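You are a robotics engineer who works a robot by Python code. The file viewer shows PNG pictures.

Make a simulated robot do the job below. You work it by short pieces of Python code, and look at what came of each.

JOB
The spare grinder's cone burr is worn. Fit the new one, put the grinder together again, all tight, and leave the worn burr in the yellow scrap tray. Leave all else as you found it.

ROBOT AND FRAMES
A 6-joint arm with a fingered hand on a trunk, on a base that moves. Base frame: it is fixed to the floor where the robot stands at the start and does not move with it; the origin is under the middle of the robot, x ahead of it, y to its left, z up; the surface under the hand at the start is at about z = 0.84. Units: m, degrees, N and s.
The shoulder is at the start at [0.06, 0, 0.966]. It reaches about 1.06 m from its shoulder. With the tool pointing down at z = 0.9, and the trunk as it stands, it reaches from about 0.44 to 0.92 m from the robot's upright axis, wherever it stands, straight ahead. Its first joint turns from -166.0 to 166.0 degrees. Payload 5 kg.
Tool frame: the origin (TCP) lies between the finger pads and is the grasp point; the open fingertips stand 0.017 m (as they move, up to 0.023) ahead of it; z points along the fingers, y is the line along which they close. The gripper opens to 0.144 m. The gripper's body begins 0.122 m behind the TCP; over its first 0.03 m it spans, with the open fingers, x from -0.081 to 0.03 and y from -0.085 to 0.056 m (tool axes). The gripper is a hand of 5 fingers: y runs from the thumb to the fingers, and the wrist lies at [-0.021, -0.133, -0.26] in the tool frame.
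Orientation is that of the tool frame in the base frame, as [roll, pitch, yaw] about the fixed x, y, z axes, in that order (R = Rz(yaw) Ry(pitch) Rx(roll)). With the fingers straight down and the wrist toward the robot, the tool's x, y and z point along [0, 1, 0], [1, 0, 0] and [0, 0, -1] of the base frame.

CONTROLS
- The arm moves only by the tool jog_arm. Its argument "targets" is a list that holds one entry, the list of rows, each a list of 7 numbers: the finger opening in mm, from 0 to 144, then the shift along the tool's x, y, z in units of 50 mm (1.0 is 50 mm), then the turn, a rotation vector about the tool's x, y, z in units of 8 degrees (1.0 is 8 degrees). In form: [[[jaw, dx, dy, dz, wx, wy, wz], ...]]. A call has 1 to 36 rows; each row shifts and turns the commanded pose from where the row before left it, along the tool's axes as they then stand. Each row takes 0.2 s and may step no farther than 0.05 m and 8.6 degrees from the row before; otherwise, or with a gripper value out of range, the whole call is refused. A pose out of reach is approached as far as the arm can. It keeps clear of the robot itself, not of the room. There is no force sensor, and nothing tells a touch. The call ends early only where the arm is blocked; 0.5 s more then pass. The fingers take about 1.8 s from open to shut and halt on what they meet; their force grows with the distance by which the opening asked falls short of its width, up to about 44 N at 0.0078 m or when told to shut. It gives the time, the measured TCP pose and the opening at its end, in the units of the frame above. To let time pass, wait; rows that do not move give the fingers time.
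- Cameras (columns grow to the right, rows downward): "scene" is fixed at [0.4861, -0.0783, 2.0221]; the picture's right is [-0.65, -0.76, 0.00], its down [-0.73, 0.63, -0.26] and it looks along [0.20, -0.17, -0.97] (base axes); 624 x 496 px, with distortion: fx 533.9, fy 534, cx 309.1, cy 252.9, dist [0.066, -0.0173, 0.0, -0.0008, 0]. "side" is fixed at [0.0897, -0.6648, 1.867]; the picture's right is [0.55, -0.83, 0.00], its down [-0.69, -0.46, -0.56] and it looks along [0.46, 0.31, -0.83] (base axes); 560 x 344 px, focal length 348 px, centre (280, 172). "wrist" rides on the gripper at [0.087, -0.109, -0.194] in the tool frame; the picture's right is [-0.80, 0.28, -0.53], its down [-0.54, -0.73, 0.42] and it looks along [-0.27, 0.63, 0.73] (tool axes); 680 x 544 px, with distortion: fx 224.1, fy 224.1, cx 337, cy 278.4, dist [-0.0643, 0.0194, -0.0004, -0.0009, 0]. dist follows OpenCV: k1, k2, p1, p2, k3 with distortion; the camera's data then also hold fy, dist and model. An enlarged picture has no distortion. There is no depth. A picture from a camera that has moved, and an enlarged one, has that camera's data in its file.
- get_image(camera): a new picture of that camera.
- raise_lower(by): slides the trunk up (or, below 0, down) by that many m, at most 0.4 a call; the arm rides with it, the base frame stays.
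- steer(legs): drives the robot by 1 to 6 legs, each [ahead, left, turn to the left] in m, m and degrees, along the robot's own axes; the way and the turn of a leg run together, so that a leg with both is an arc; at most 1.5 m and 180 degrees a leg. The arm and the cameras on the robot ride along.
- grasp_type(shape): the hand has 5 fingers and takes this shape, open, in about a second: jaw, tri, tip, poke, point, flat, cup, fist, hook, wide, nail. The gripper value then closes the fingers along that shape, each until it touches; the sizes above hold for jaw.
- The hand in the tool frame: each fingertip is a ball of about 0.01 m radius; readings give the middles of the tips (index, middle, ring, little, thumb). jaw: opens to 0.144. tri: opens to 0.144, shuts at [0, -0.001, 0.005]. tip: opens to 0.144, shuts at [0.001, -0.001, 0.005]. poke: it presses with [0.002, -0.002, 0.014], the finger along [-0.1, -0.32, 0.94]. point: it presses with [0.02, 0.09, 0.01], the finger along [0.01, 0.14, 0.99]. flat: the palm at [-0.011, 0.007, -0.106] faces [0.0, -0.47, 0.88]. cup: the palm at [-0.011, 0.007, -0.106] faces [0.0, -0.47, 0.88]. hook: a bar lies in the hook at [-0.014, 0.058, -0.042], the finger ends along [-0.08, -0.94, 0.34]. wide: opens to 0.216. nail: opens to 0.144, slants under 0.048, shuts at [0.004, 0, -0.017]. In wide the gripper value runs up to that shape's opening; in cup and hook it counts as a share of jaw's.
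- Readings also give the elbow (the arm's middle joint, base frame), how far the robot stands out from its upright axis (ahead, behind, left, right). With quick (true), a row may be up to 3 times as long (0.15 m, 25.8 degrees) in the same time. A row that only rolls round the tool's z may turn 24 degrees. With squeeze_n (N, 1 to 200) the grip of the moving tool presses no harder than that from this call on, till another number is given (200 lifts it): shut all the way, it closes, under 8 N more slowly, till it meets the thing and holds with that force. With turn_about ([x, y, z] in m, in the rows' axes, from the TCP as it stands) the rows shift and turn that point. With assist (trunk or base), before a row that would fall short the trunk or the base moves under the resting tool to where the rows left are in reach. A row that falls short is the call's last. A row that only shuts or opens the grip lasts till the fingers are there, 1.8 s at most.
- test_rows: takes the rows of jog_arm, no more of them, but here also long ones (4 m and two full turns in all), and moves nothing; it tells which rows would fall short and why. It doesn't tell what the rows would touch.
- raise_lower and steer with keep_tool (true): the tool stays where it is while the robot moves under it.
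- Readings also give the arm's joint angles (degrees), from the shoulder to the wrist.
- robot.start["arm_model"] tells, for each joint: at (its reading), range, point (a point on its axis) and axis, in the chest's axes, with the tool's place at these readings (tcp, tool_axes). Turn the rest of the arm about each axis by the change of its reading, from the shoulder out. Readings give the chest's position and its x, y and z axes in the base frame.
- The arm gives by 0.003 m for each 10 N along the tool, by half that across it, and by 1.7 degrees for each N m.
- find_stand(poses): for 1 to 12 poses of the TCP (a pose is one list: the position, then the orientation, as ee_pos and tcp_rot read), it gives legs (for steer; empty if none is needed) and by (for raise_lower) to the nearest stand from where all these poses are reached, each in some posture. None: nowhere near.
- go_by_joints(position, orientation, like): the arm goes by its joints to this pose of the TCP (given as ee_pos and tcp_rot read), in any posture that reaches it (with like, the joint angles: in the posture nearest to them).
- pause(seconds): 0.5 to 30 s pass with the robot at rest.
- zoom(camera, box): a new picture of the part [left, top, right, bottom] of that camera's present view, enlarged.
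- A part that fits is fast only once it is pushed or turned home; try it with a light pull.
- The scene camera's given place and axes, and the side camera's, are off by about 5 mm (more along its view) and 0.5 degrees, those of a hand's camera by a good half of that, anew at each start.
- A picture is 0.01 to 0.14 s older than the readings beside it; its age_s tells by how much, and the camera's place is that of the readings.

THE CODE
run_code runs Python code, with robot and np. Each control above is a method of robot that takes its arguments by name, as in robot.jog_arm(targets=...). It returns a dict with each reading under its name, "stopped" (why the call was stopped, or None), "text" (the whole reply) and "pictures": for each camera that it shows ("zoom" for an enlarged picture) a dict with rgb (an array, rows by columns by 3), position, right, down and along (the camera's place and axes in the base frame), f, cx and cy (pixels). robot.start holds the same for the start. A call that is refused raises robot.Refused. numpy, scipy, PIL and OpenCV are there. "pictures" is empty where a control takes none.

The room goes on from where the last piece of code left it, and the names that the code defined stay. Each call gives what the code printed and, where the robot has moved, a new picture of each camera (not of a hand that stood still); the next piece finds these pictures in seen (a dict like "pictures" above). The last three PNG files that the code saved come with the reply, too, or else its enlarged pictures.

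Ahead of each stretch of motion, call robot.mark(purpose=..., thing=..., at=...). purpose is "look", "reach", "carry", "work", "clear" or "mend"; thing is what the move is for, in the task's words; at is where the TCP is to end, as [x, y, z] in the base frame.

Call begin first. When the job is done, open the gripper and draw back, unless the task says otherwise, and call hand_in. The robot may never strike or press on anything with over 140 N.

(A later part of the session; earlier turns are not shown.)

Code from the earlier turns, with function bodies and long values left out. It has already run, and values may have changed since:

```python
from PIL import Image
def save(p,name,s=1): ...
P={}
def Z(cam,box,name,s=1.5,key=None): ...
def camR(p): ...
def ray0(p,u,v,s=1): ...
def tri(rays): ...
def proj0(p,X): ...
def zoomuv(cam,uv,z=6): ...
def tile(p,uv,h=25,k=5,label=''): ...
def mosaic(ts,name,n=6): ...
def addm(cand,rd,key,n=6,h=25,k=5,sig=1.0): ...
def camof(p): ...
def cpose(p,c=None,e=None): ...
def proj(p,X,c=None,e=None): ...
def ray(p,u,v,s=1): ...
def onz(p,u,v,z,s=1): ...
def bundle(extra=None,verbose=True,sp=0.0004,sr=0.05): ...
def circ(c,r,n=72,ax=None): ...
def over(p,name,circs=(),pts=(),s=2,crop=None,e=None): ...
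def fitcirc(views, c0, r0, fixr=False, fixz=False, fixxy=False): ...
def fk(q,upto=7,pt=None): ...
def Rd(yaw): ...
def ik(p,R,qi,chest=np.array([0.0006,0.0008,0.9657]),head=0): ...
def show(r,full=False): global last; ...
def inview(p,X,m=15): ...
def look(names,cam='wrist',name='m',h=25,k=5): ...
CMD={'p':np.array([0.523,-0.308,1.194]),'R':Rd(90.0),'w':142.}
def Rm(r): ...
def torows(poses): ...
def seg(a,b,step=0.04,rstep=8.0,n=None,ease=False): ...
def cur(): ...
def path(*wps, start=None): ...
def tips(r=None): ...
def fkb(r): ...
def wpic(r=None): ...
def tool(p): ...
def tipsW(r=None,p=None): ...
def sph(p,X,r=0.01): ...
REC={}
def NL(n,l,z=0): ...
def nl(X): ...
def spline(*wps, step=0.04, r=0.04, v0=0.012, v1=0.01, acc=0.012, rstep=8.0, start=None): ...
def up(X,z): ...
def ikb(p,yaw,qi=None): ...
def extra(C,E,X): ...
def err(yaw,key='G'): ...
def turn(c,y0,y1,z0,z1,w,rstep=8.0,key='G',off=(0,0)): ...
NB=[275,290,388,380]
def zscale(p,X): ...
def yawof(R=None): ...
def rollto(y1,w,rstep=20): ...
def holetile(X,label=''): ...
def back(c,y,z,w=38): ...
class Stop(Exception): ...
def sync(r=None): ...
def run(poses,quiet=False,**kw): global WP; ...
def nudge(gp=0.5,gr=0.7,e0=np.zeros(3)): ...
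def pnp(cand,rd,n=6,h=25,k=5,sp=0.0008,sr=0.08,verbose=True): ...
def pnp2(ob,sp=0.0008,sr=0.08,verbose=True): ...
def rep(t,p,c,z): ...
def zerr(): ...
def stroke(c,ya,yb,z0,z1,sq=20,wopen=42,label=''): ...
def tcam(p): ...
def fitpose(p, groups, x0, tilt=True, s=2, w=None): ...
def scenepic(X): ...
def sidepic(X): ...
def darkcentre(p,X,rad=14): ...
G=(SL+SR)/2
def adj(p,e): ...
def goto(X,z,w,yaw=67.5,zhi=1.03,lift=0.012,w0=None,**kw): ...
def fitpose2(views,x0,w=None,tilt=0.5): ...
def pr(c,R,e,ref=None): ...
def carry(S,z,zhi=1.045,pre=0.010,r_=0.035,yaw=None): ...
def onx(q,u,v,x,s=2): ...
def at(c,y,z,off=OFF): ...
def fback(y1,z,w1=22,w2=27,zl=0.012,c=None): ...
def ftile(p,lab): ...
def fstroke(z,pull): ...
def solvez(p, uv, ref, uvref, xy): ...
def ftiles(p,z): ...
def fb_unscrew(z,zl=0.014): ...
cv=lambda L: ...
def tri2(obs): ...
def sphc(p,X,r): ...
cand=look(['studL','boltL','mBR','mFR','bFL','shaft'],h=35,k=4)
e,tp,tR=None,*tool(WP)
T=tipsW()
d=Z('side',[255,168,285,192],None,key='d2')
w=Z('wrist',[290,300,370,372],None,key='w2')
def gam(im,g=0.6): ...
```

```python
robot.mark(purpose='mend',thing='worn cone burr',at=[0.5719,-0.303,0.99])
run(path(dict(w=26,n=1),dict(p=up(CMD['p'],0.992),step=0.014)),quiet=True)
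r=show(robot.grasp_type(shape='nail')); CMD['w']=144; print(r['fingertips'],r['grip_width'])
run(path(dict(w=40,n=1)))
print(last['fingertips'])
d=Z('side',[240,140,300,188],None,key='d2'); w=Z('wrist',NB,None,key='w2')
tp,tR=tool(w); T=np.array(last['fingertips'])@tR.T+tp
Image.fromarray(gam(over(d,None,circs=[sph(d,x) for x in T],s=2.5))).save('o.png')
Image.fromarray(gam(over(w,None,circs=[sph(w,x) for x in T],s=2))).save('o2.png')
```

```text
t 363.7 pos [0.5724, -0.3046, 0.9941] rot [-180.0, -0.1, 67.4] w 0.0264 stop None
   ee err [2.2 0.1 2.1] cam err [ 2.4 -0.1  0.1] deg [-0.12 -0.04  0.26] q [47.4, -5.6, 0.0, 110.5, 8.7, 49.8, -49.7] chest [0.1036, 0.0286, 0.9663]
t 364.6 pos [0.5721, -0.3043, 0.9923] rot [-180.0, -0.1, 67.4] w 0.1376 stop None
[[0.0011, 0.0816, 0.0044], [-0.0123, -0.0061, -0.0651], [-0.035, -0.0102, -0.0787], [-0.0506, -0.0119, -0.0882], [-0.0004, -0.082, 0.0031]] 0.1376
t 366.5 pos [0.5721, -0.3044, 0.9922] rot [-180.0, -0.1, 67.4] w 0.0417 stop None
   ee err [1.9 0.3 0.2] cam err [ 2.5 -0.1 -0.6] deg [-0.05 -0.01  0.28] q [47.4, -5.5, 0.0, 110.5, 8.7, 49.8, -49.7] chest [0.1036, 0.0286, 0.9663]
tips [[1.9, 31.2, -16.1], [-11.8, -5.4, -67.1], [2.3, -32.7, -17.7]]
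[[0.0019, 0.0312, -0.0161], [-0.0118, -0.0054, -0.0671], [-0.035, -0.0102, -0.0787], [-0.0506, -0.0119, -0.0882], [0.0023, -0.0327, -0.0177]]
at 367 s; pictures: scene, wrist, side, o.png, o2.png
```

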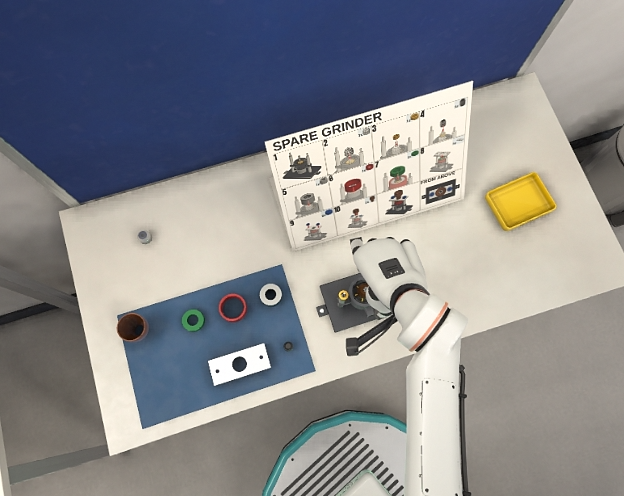

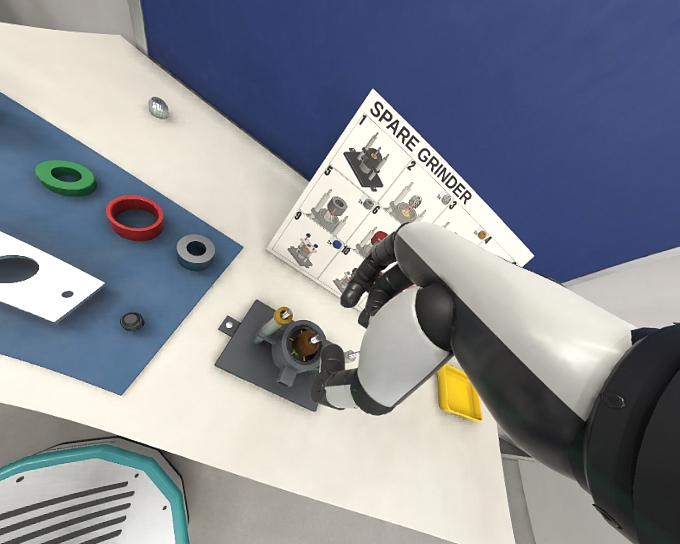

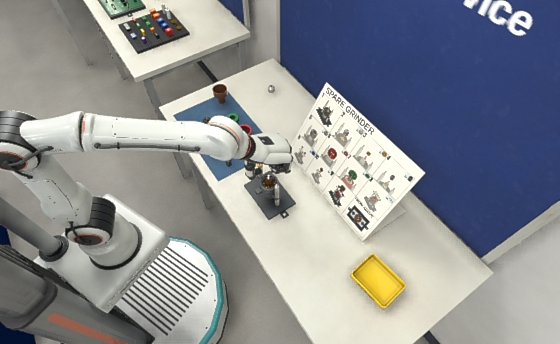

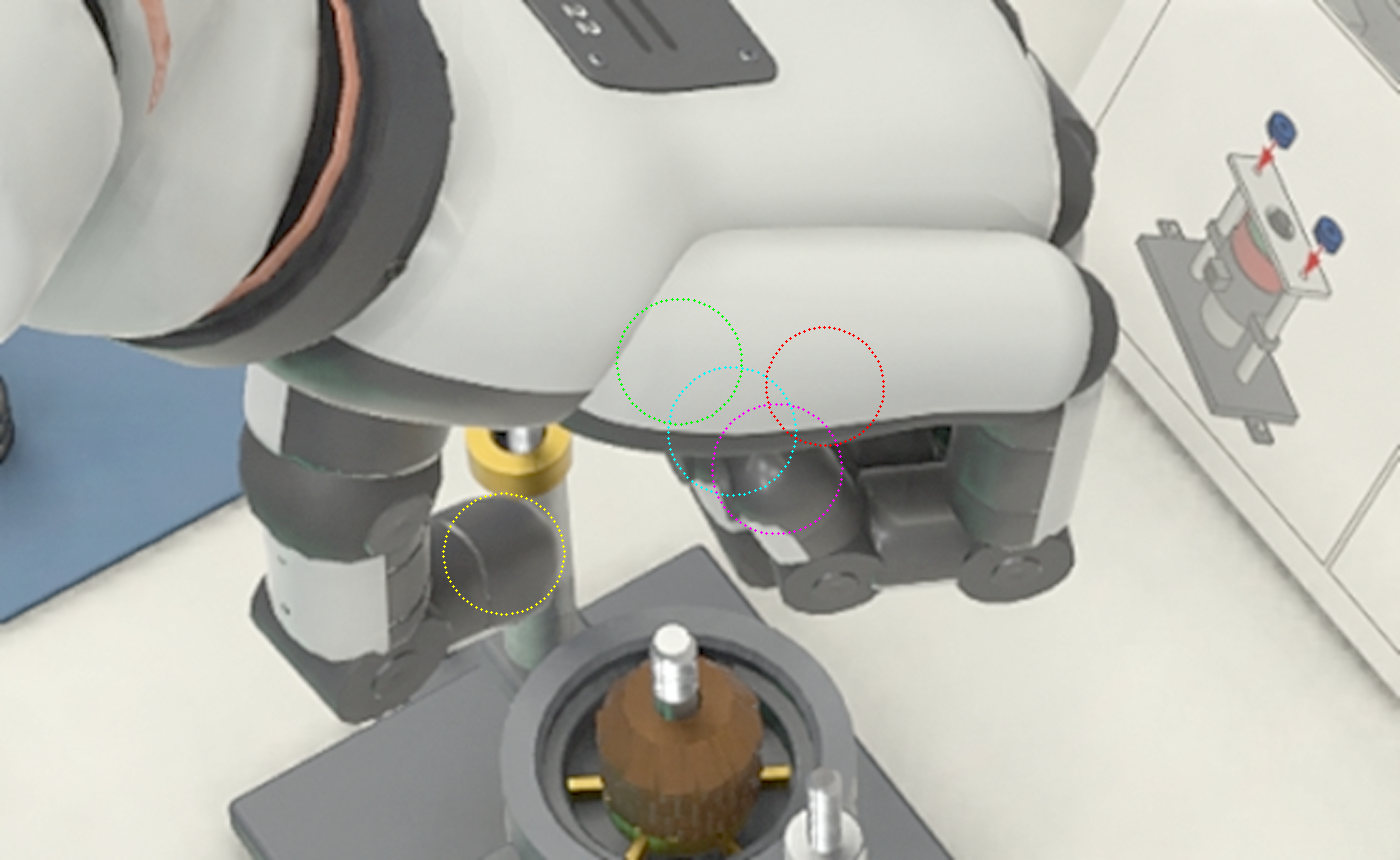

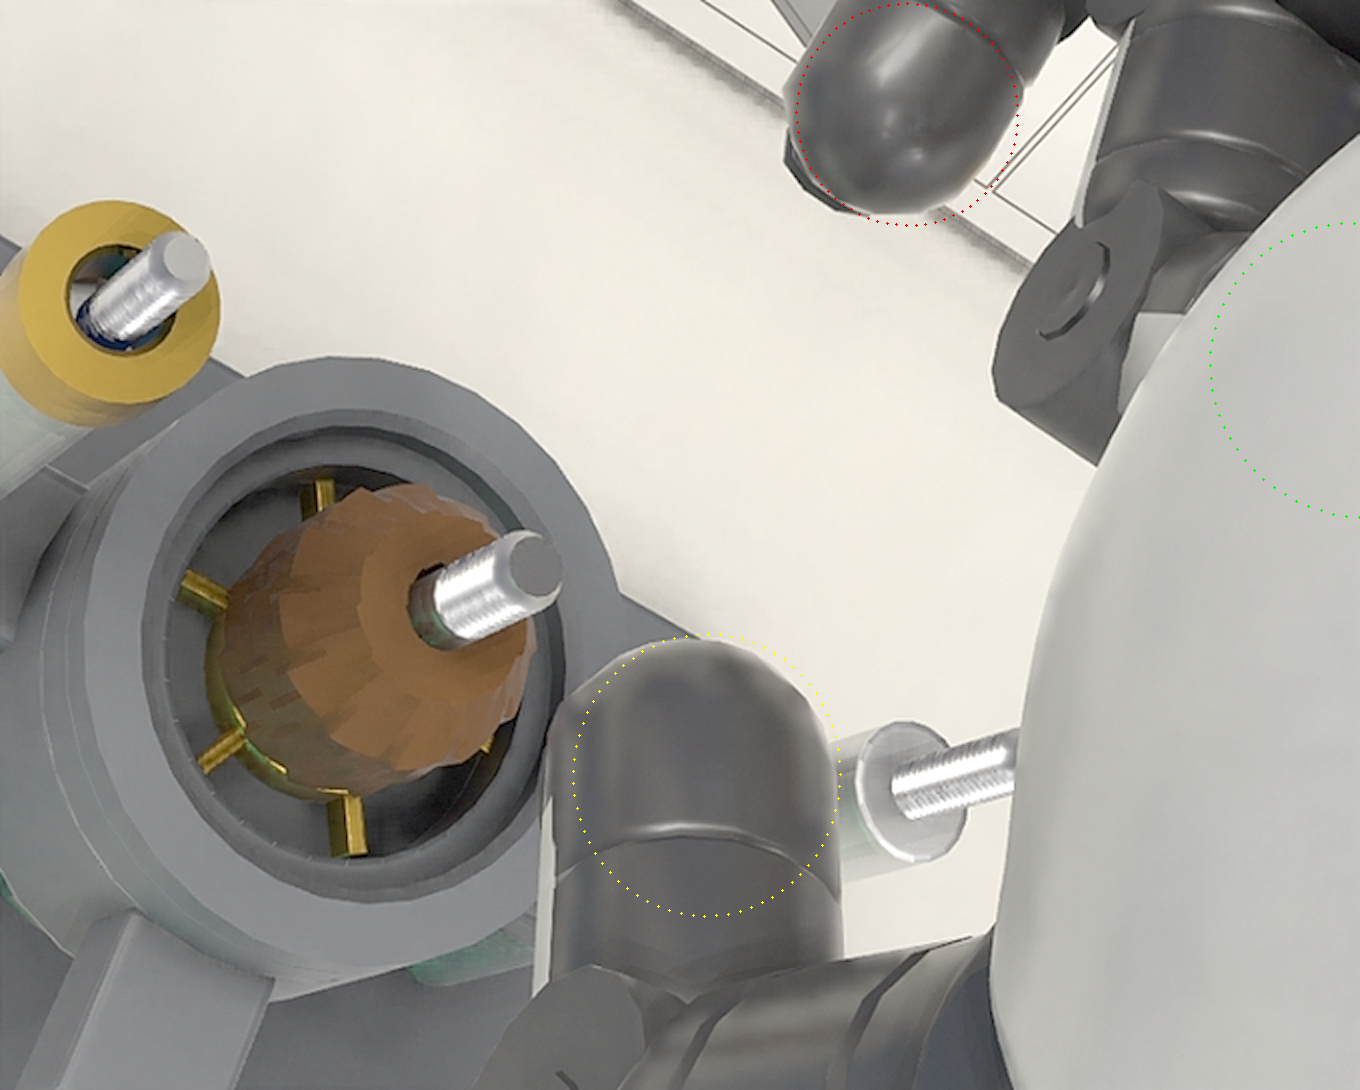

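```python
d=Z('side',[248,158,292,185],None,key='d2'); w=Z('wrist',[300,255,420,351],None,key='w2'); w3=Z('wrist',[280,335,380,415],None,key='w3')
Image.fromarray(gam(over(d,None,circs=[sph(d,x) for x in T],s=2.5),0.5)).save('o.png')
Image.fromarray(gam(over(w,None,circs=[sph(w,x) for x in T],s=2),0.5)).save('o2.png')
Image.fromarray(gam(over(w3,None,circs=[sph(w3,x) for x in T],s=2),0.5)).save('o3.png')
```

```text
at 367 s; pictures: o.png, o2.png, o3.png
```

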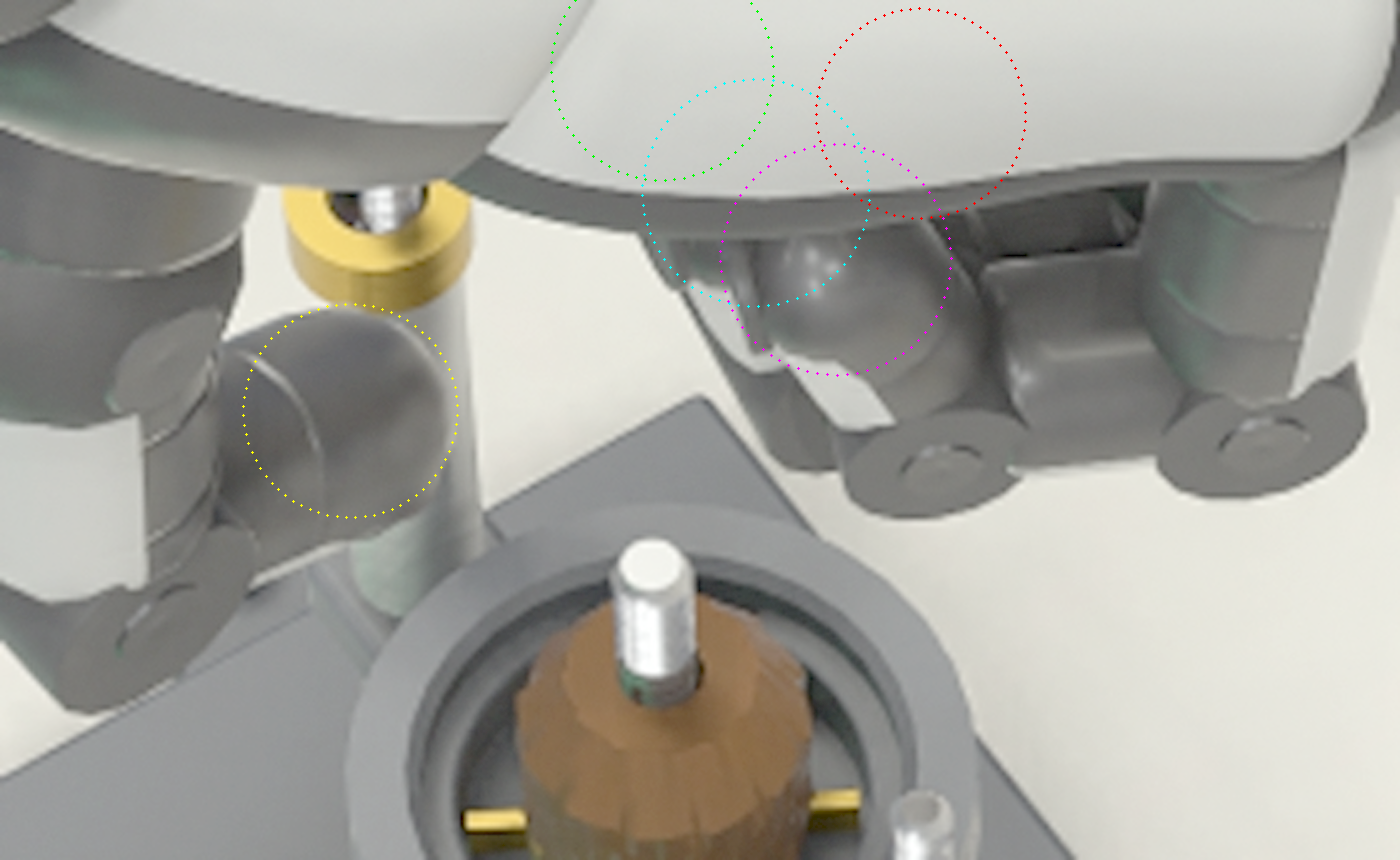

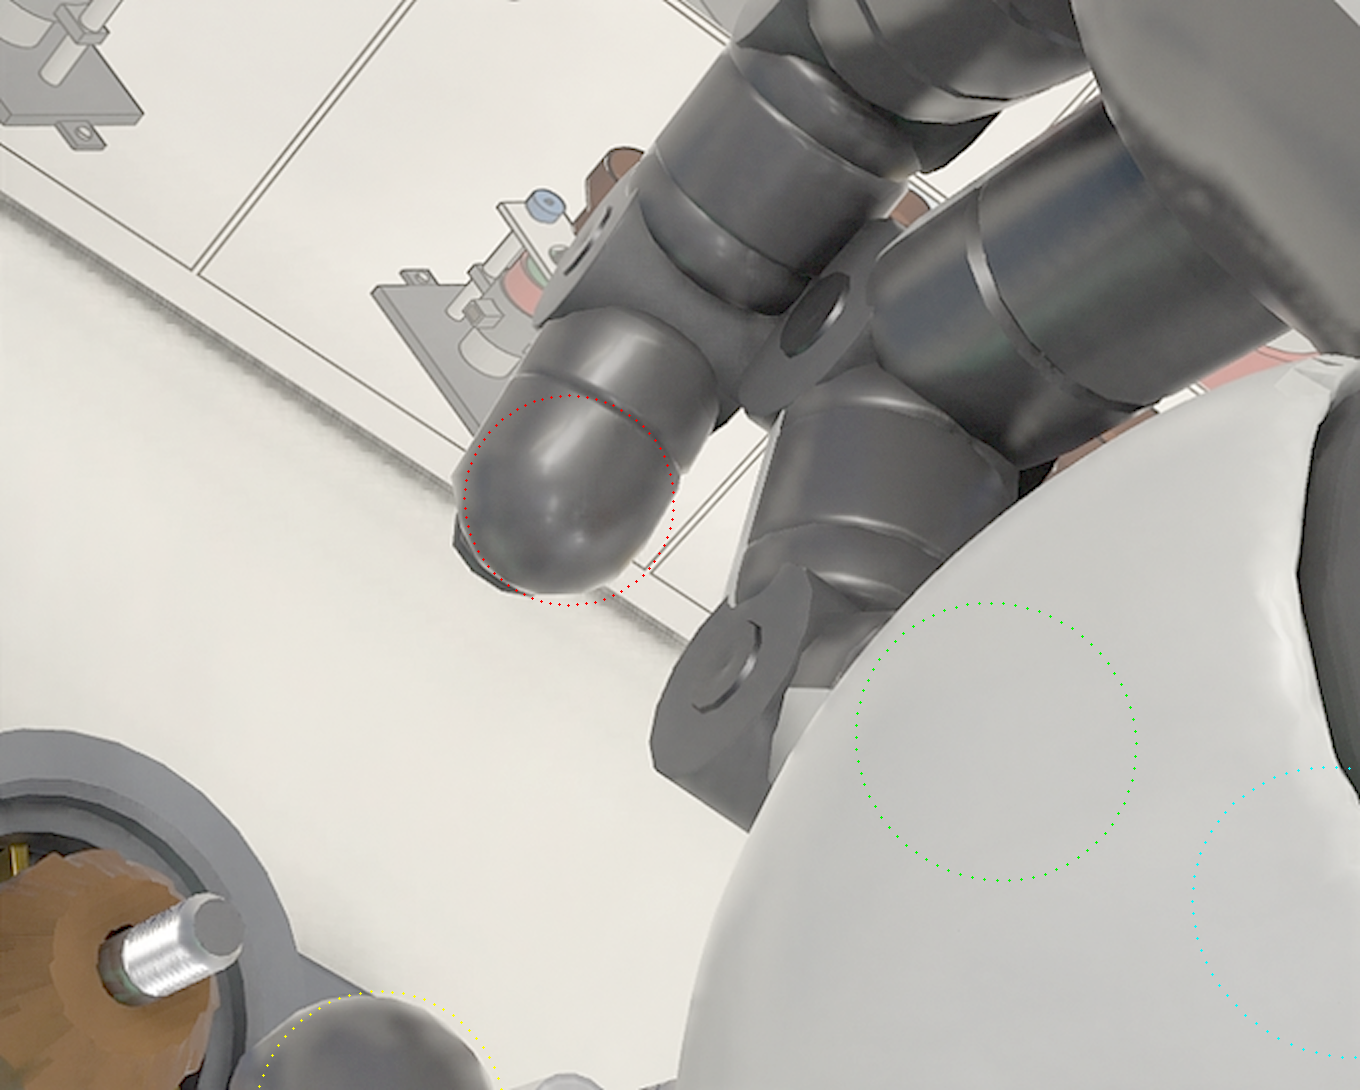

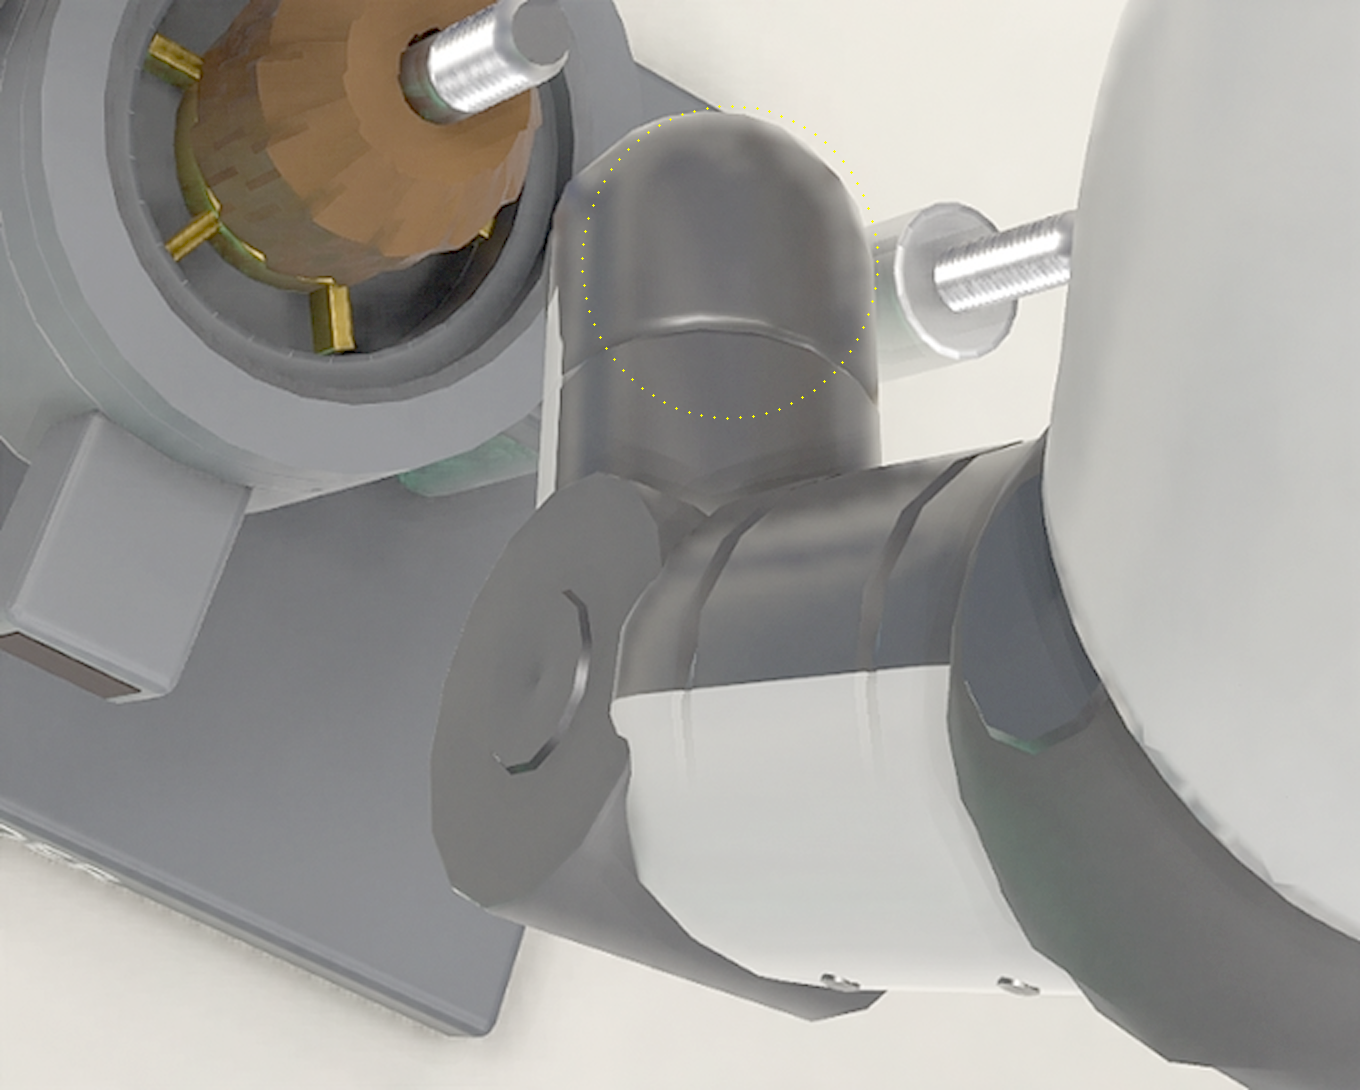

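```python
def toolx(p,u,v,x,s):
    o,dd=ray(p,u,v,s); o=tR.T@(o-tp); dd=tR.T@dd; return (o+dd*(x-o[0])/dd[0])*1000
print('mid DIP',toolx(w,725,668,-0.002,2),'low',toolx(w,655,765,-0.002,2),toolx(w,665,680,-0.002,2),'PIP',toolx(w,815,315,-0.002,2))
print('idx DIP',toolx(w,588,240,0.012,2),'nail',toolx(w,458,545,0.008,2),toolx(w,475,570,0.004,2),toolx(w,515,592,-0.002,2))
for x in (-0.06,-0.064): print('little DIP',toolx(d,940,467,x,2.5),'low',toolx(d,900,518,x,2.5),'PIP',toolx(d,1265,437,x-0.003,2.5),'low',toolx(d,1225,497,x-0.003,2.5))
print('ring DIP low',toolx(d,810,470,-0.044,2.5))
# thumb axis
def plane(p,a,b,s):
    o,d1=ray(p,*a,s); o,d2=ray(p,*b,s); n=np.cross(d1,d2); return n/np.linalg.norm(n)
n1=plane(d,(400,520),(255,583),2.5); n2=plane(w3,(548,220),(538,500),2); ax=np.cross(n1,n2); ax/=np.linalg.norm(ax); print('thumb axis',tR.T@ax)
X1,r1=tri([ray(d,120,570,2.5),ray(w3,650,760,2)]); print(tR.T@(X1-tp)*1000,r1)
```

```text
mid DIP [ -2.       3.4713 -44.5551] low [ -2.      -3.5176 -37.7098] [ -2.       5.5149 -35.7615] PIP [ -2.      41.9456 -44.9559]
idx DIP [ 12.      53.653  -23.5833] nail [ 8.     25.0868 -8.545 ] [ 4.     25.9847 -5.3004] [-2.     28.0733 -2.8599]
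little DIP [-60.      -7.4994 -63.889 ] low [-60.     -11.7986 -59.3837] PIP [-63.      25.7124 -44.8321] low [-63.      21.4178 -38.6623]
little DIP [-64.     -10.1095 -70.978 ] low [-64.     -14.3711 -66.5121] PIP [-67.      22.7929 -52.1356] low [-67.      18.536  -46.0201]
ring DIP low [-44.     -11.0554 -46.6831]
thumb axis [-0.1266 -0.9243 -0.3602]
[ -2.0771 -61.9851 -19.2971] [np.float64(1.6), np.float64(1.6)]
at 367 s; pictures: none, as the robot has not moved
```

```python
robot.mark(purpose='reach',thing='worn cone burr',at=[0.573,-0.306,0.9145])
NO=np.array([0.0036,-0.0006,0]); YB=107.5
E=np.array([0.0015,0.0002,0.0])
T1=up(G,0.932)-Rd(YB)@NO-E
ps=spline((up(T1,0.966),YB-0.3,38),(T1,YB-0.3,37),r=0.01,step=0.012,v0=0.004,v1=0.004,acc=0.004)
run(ps)
d=Z('side',[240,150,300,198],'d1',s=2); w=Z('wrist',NB,'w1',s=1.5)
cand=look(['studL','boltL','boltR','mBR','mFR','bFL','bFR','shaft'],h=35,k=4)
```

```text
t 369.5 pos [0.5745, -0.3054, 0.9326] rot [-179.7, -0.1, 107.6] w 0.0379 stop None
   ee err [2.4 1.  0.6] cam err [2.2 2.8 0.9] deg [0.   0.24 0.38] q [53.7, 9.0, 0.0, 102.7, 19.9, 72.5, -108.8] chest [0.1021, 0.0292, 0.9662]
tips [[2.9, 29.3, -16.4], [-11.8, -5.4, -67.1], [1.8, -28.9, -17.8]]
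at 370 s; pictures: scene, wrist, side, d1.png, w1.png, m.png
```

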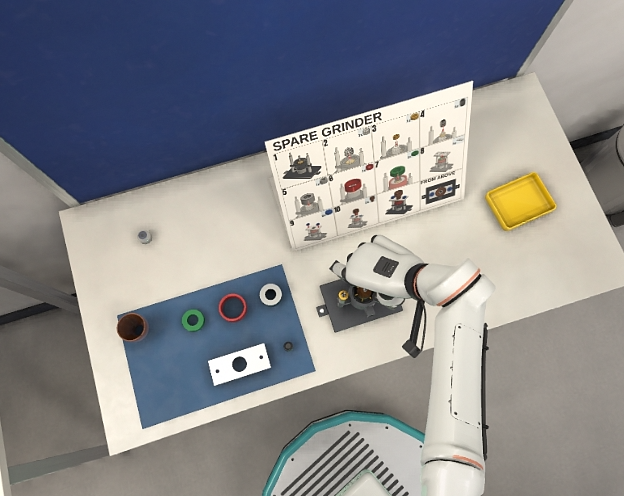

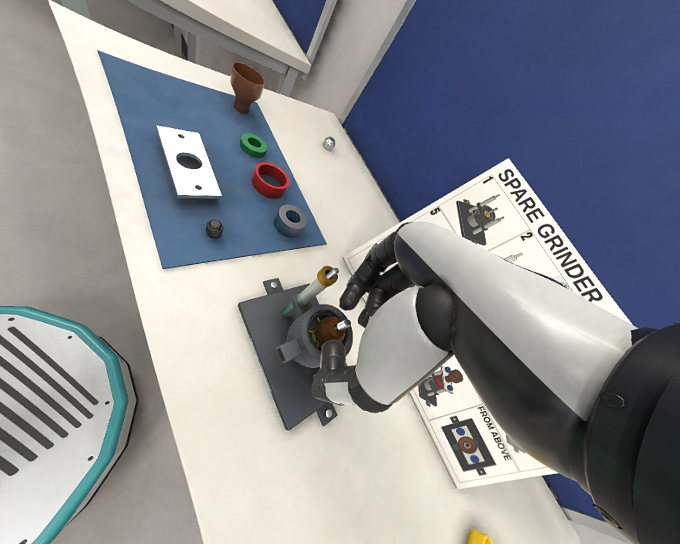

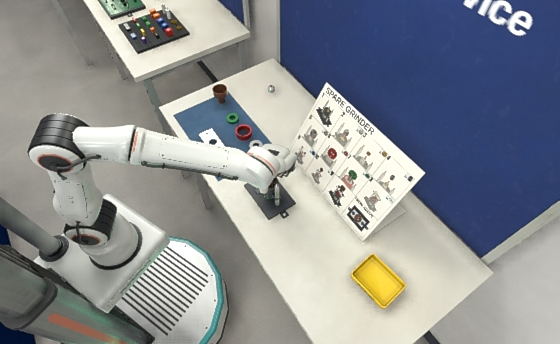

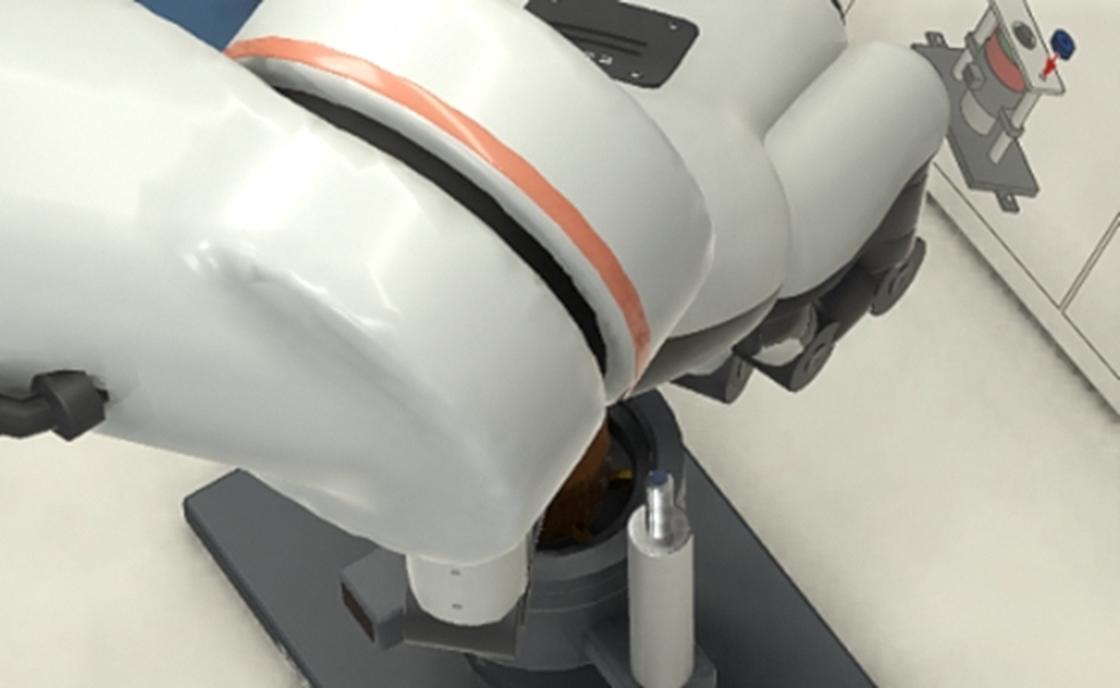

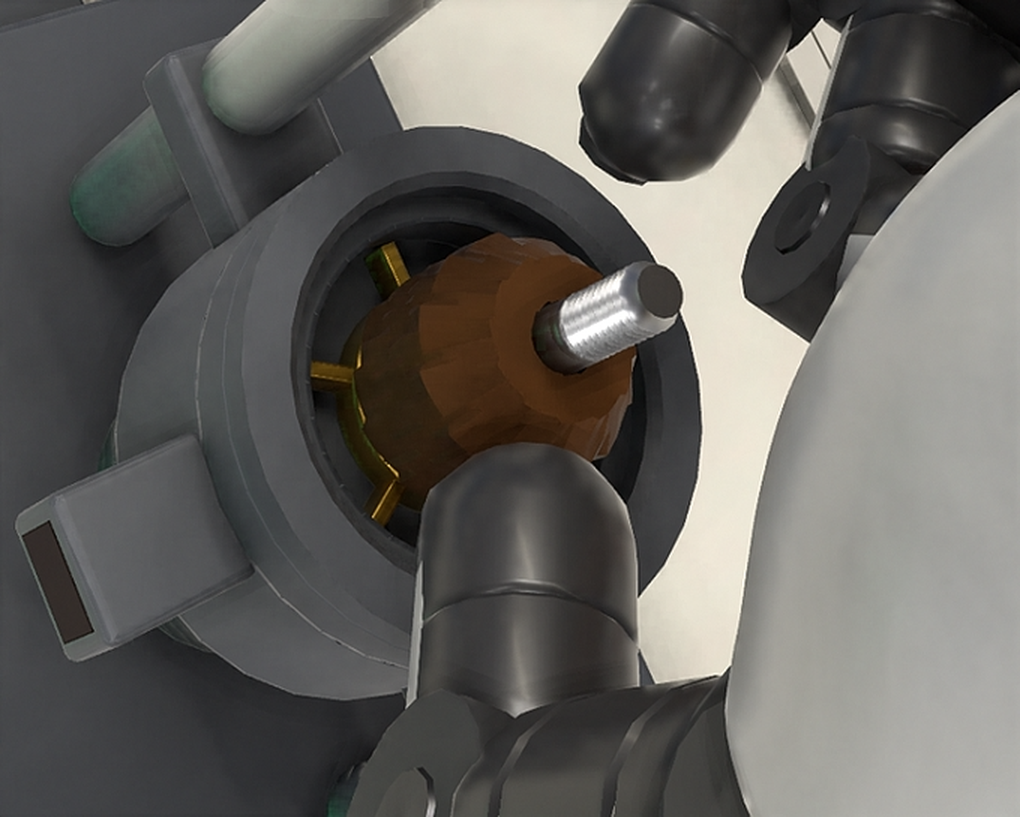

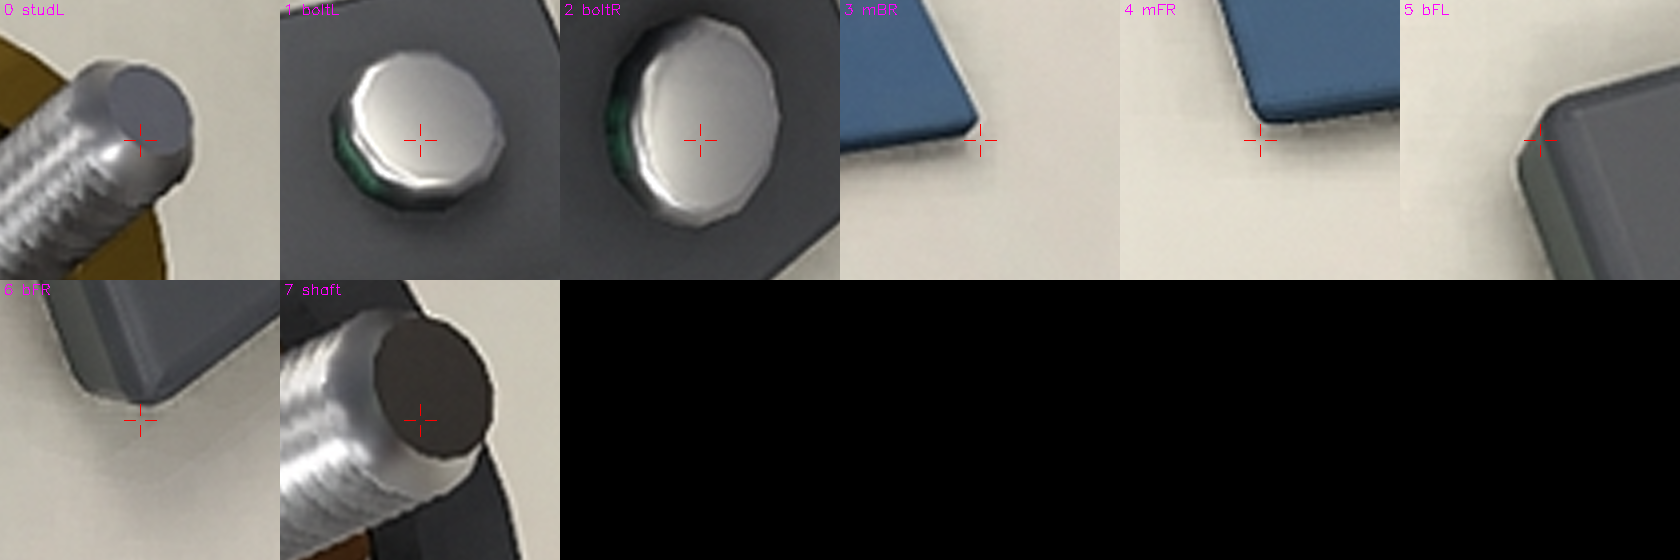

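```python
e,tp,tR=pnp(cand,[(148,107),(428,119),(711,122),(979,119),(1258,118),(1548,104),(150,403),(434,389)],h=35,k=4)
print('shaft in tool',tR.T@(up(G,0.95)-tp)*1000)
T=up(G,0.9152)-Rd(YB)@NO; d=T-tp; print(d*1000)
p1=CMD['p']+[d[0],d[1],-0.005]
run(path(dict(p=p1,step=0.004),dict(p=p1+[0,0,d[2]+0.005+0.003],w=32,step=0.004),dict(p=p1+[0,0,d[2]+0.005],w=31,step=0.003)))
w=Z('wrist',NB,'w1',s=1.5)
cand=look(['studL','boltL','boltR','mBR','mFR','bFL','bFR','shaft'],h=35,k=4)
```

```text
pnp res 4.48 e [-0.44 -0.6  -1.18] [ 0.02  0.02 -0.06] tool [ 0.5737 -0.3042  0.9317] err [ 1.59  2.16 -0.3 ] [0.02 0.27 0.32]
shaft in tool [  1.7897  -1.3567 -18.2952]
[ -0.0921  -1.9613 -16.4959]
t 371.3 pos [0.5729, -0.3078, 0.9168] rot [-179.9, -0.1, 107.6] w 0.0305 stop None
   ee err [0.9 0.6 1.3] cam err [3.  2.6 0.1] deg [0.01 0.11 0.35] q [53.9, 10.1, 0.0, 103.6, 21.3, 70.8, -110.0] chest [0.102, 0.0291, 0.9662]
tips [[3.3, 26.5, -15.9], [-12.1, -6.0, -66.7], [2.6, -26.2, -17.2]]
at 371 s; pictures: scene, wrist, side, w1.png, m.png
```

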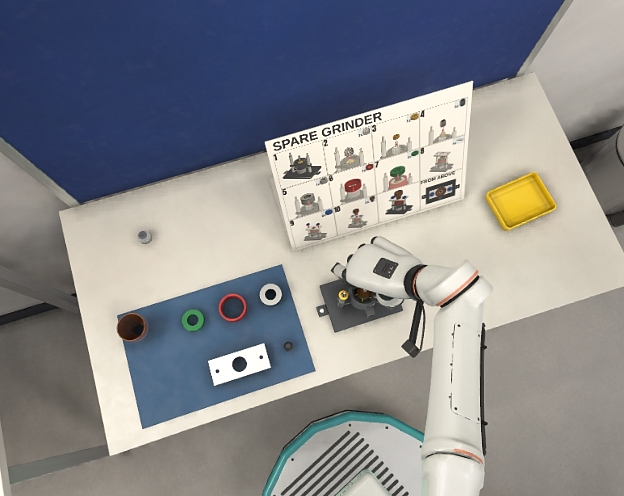

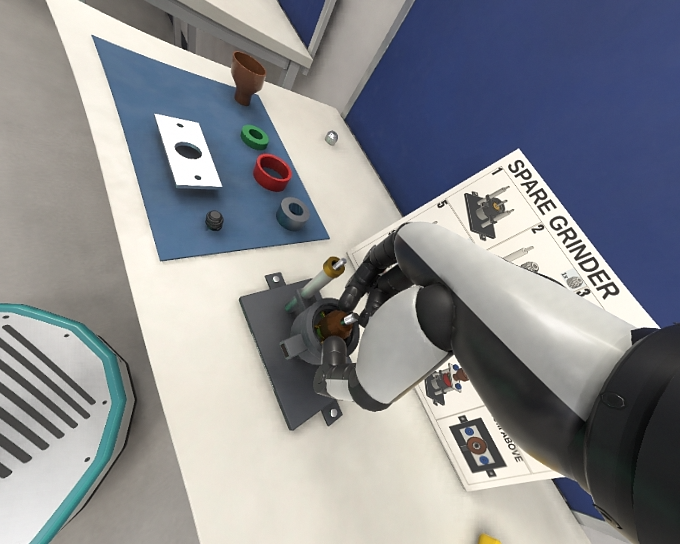

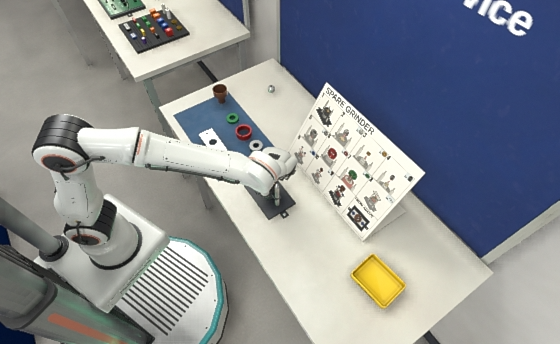

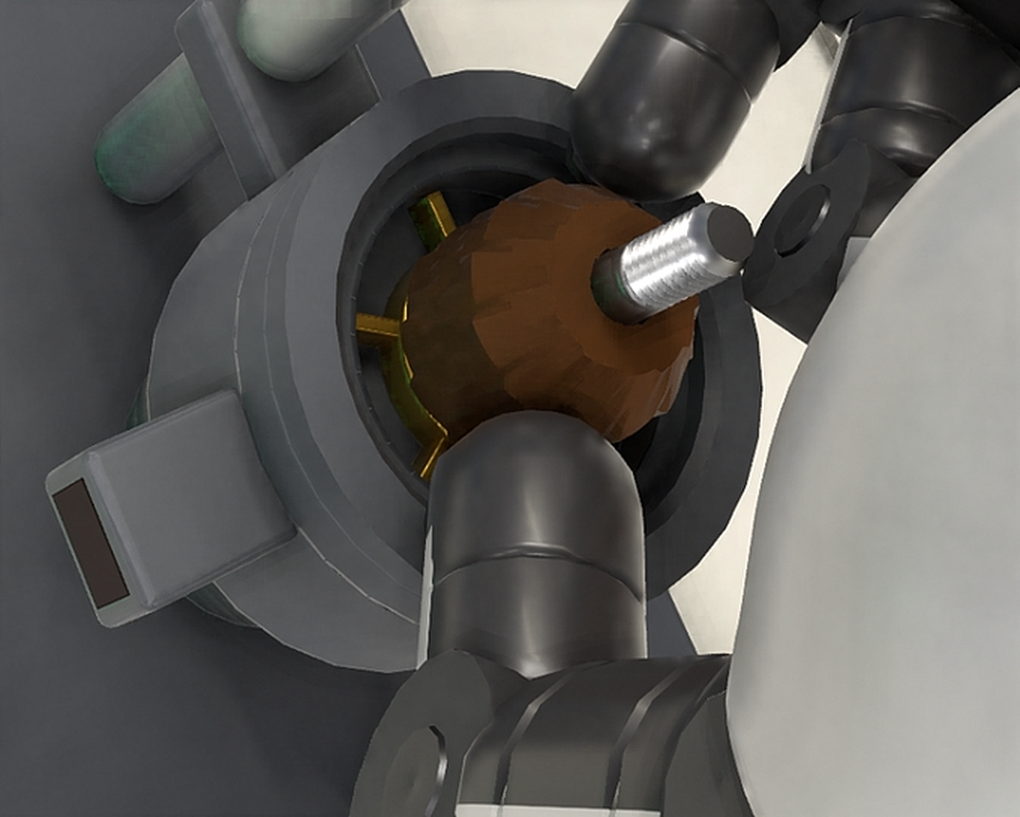

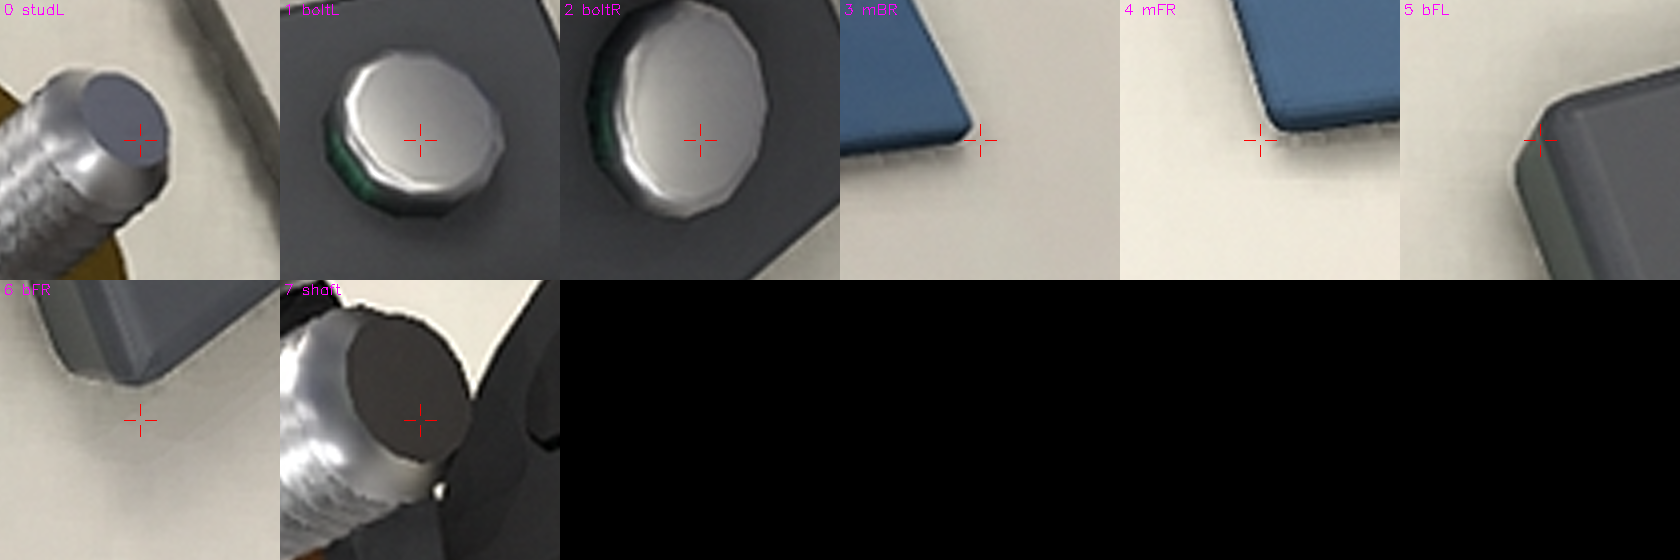

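```python
e,tp,tR=pnp(cand,[(123,118),(424,119),(697,104),(973,127),(1272,125),(1546,104),(138,384),(408,389)],h=35,k=4)
print('shaft in tool',tR.T@(up(G,0.9295)-tp)*1000)
dz=min(0,0.9148-tp[2]); print(dz)
run(path(dict(p=CMD['p']+[0,0,dz],n=1),dict(w=0,n=1)),squeeze_n=14)
REC['worn']={'grip':cur(),'tool':(tp,tR)}
w=Z('wrist',NB,'w0',s=1.5)
robot.mark(purpose='carry',thing='worn cone burr',at=[0.5736,-0.3062,0.929])
run(path(dict(p=CMD['p']+[0,0,0.006],step=0.002),dict(p=CMD['p']+[0,0,0.013],step=0.0035)))
w=Z('wrist',NB,'w1',s=1.5)
```

```text
pnp res 4.71 e [-0.88 -0.83  0.77] [ 0.01  0.06 -0.04] tool [ 0.5738 -0.3066  0.9163] err [1.85 1.75 0.75] [0.02 0.17 0.3 ]
shaft in tool [  4.0832  -0.7579 -13.2384]
-0.001454603347711969
t 372.6 pos [0.5735, -0.3069, 0.9162] rot [180.0, -0.2, 107.5] w 0.0241 stop None
   ee err [1.5 1.5 2.2] cam err [1.8 1.  1.3] deg [ 0.2  -0.    0.32] q [54.0, 10.2, 0.0, 103.7, 21.6, 70.7, -110.2] chest [0.102, 0.0292, 0.9662]
tips [[4.3, 21.1, -17.3], [-11.6, -6.2, -74.9], [2.5, -23.7, -17.8]]
t 373.9 pos [0.5737, -0.3073, 0.9275] rot [-179.9, -0.1, 107.5] w 0.0217 stop None
   ee err [1.7 1.1 0.5] cam err [1.8 2.1 0.7] deg [0.12 0.08 0.37] q [53.9, 9.6, 0.0, 102.7, 20.4, 72.2, -109.4] chest [0.1021, 0.0291, 0.9662]
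tips [[4.3, 20.8, -15.6], [-12.6, -3.4, -83.7], [2.5, -23.7, -17.8]]
at 374 s; pictures: scene, wrist, side, w0.png, w1.png
```

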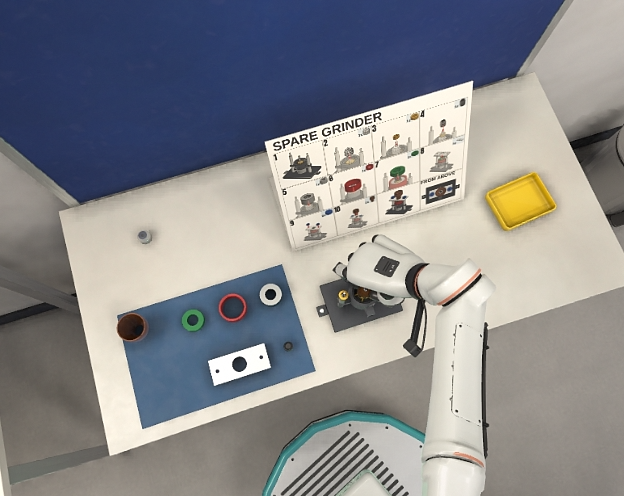

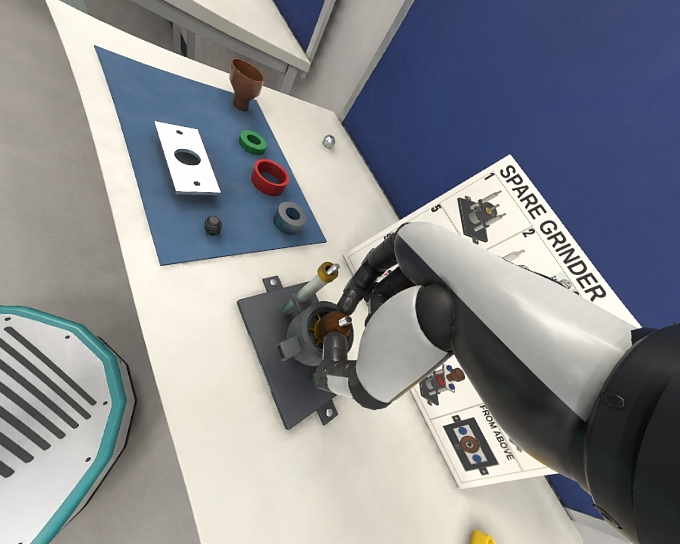

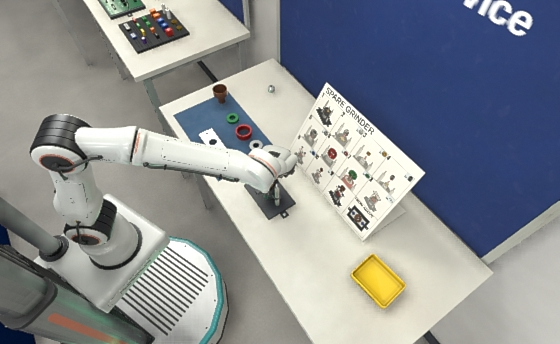

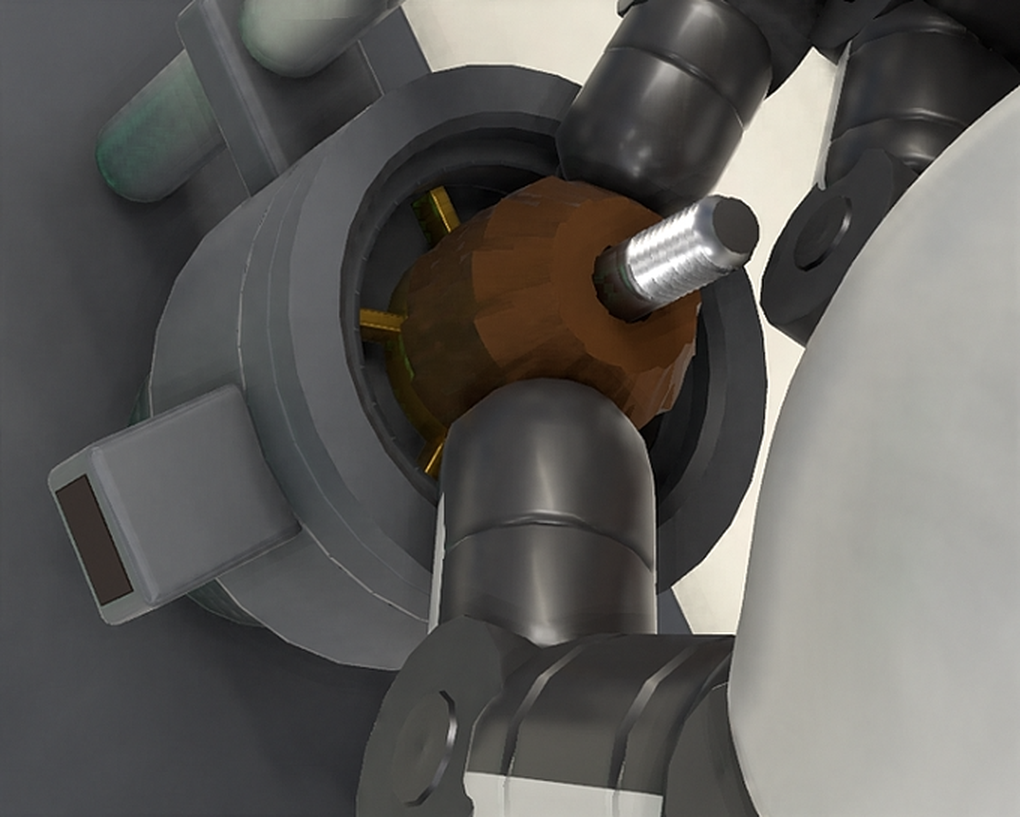

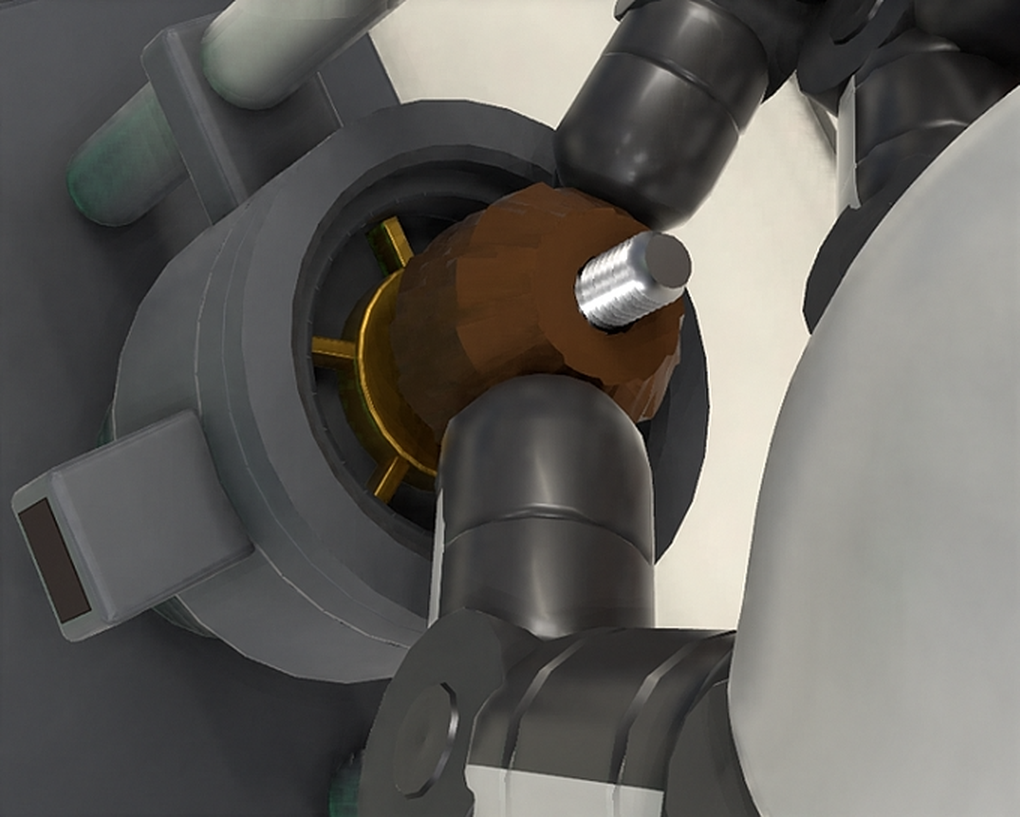

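```python
for k in ['w0','w1']:
    q=tcam(P[k])
    pts={'w0':[(553,255),(560,220),(590,194),(570,310),(610,355),(650,369),(690,345),(699,310)],'w1':[(538,275),(545,240),(575,213),(552,330),(590,370),(630,381),(670,355),(682,315)]}[k]
    c,r,res=fitcirc([(q,pts,1.5)],np.array([0.004,0.0,0.021]),0.0095,fixr=True); print(k,c*1000,res)
    for z in (0.018,0.020,0.022):
        c,r,res=fitcirc([(q,pts,1.5)],np.array([0.004,0.0,z]),0.0095,fixz=True); print('  ',c*1000,r,res)
w=Z('wrist',NB,'w2',s=1.5)
print(np.abs(P['w2']['rgb'].astype(int)-P['w1']['rgb']).mean())
```

```text
w0 [ 6.5982  2.6552 27.7659] 0.4383987193816129
   [ 1.721  -3.4657 18.    ] 0.01004513527137105 0.462081505220837
   [ 2.7205 -2.21   20.    ] 0.009930930714934064 0.45682804238359254
   [ 3.7199 -0.9542 22.    ] 0.009816726090790028 0.45157472081840466
w1 [ 3.992   0.6012 19.4749] 0.1685554010291742
   [ 3.2682 -0.2975 18.    ] 0.009579208849068366 0.17051990531547281
   [ 4.2501  0.9222 20.    ] 0.009470301467112039 0.16858123167955152
   [ 5.2319  2.142  22.    ] 0.009361394087594822 0.1666425536988765
0.8421226839359597
at 374 s; pictures: w2.png
```

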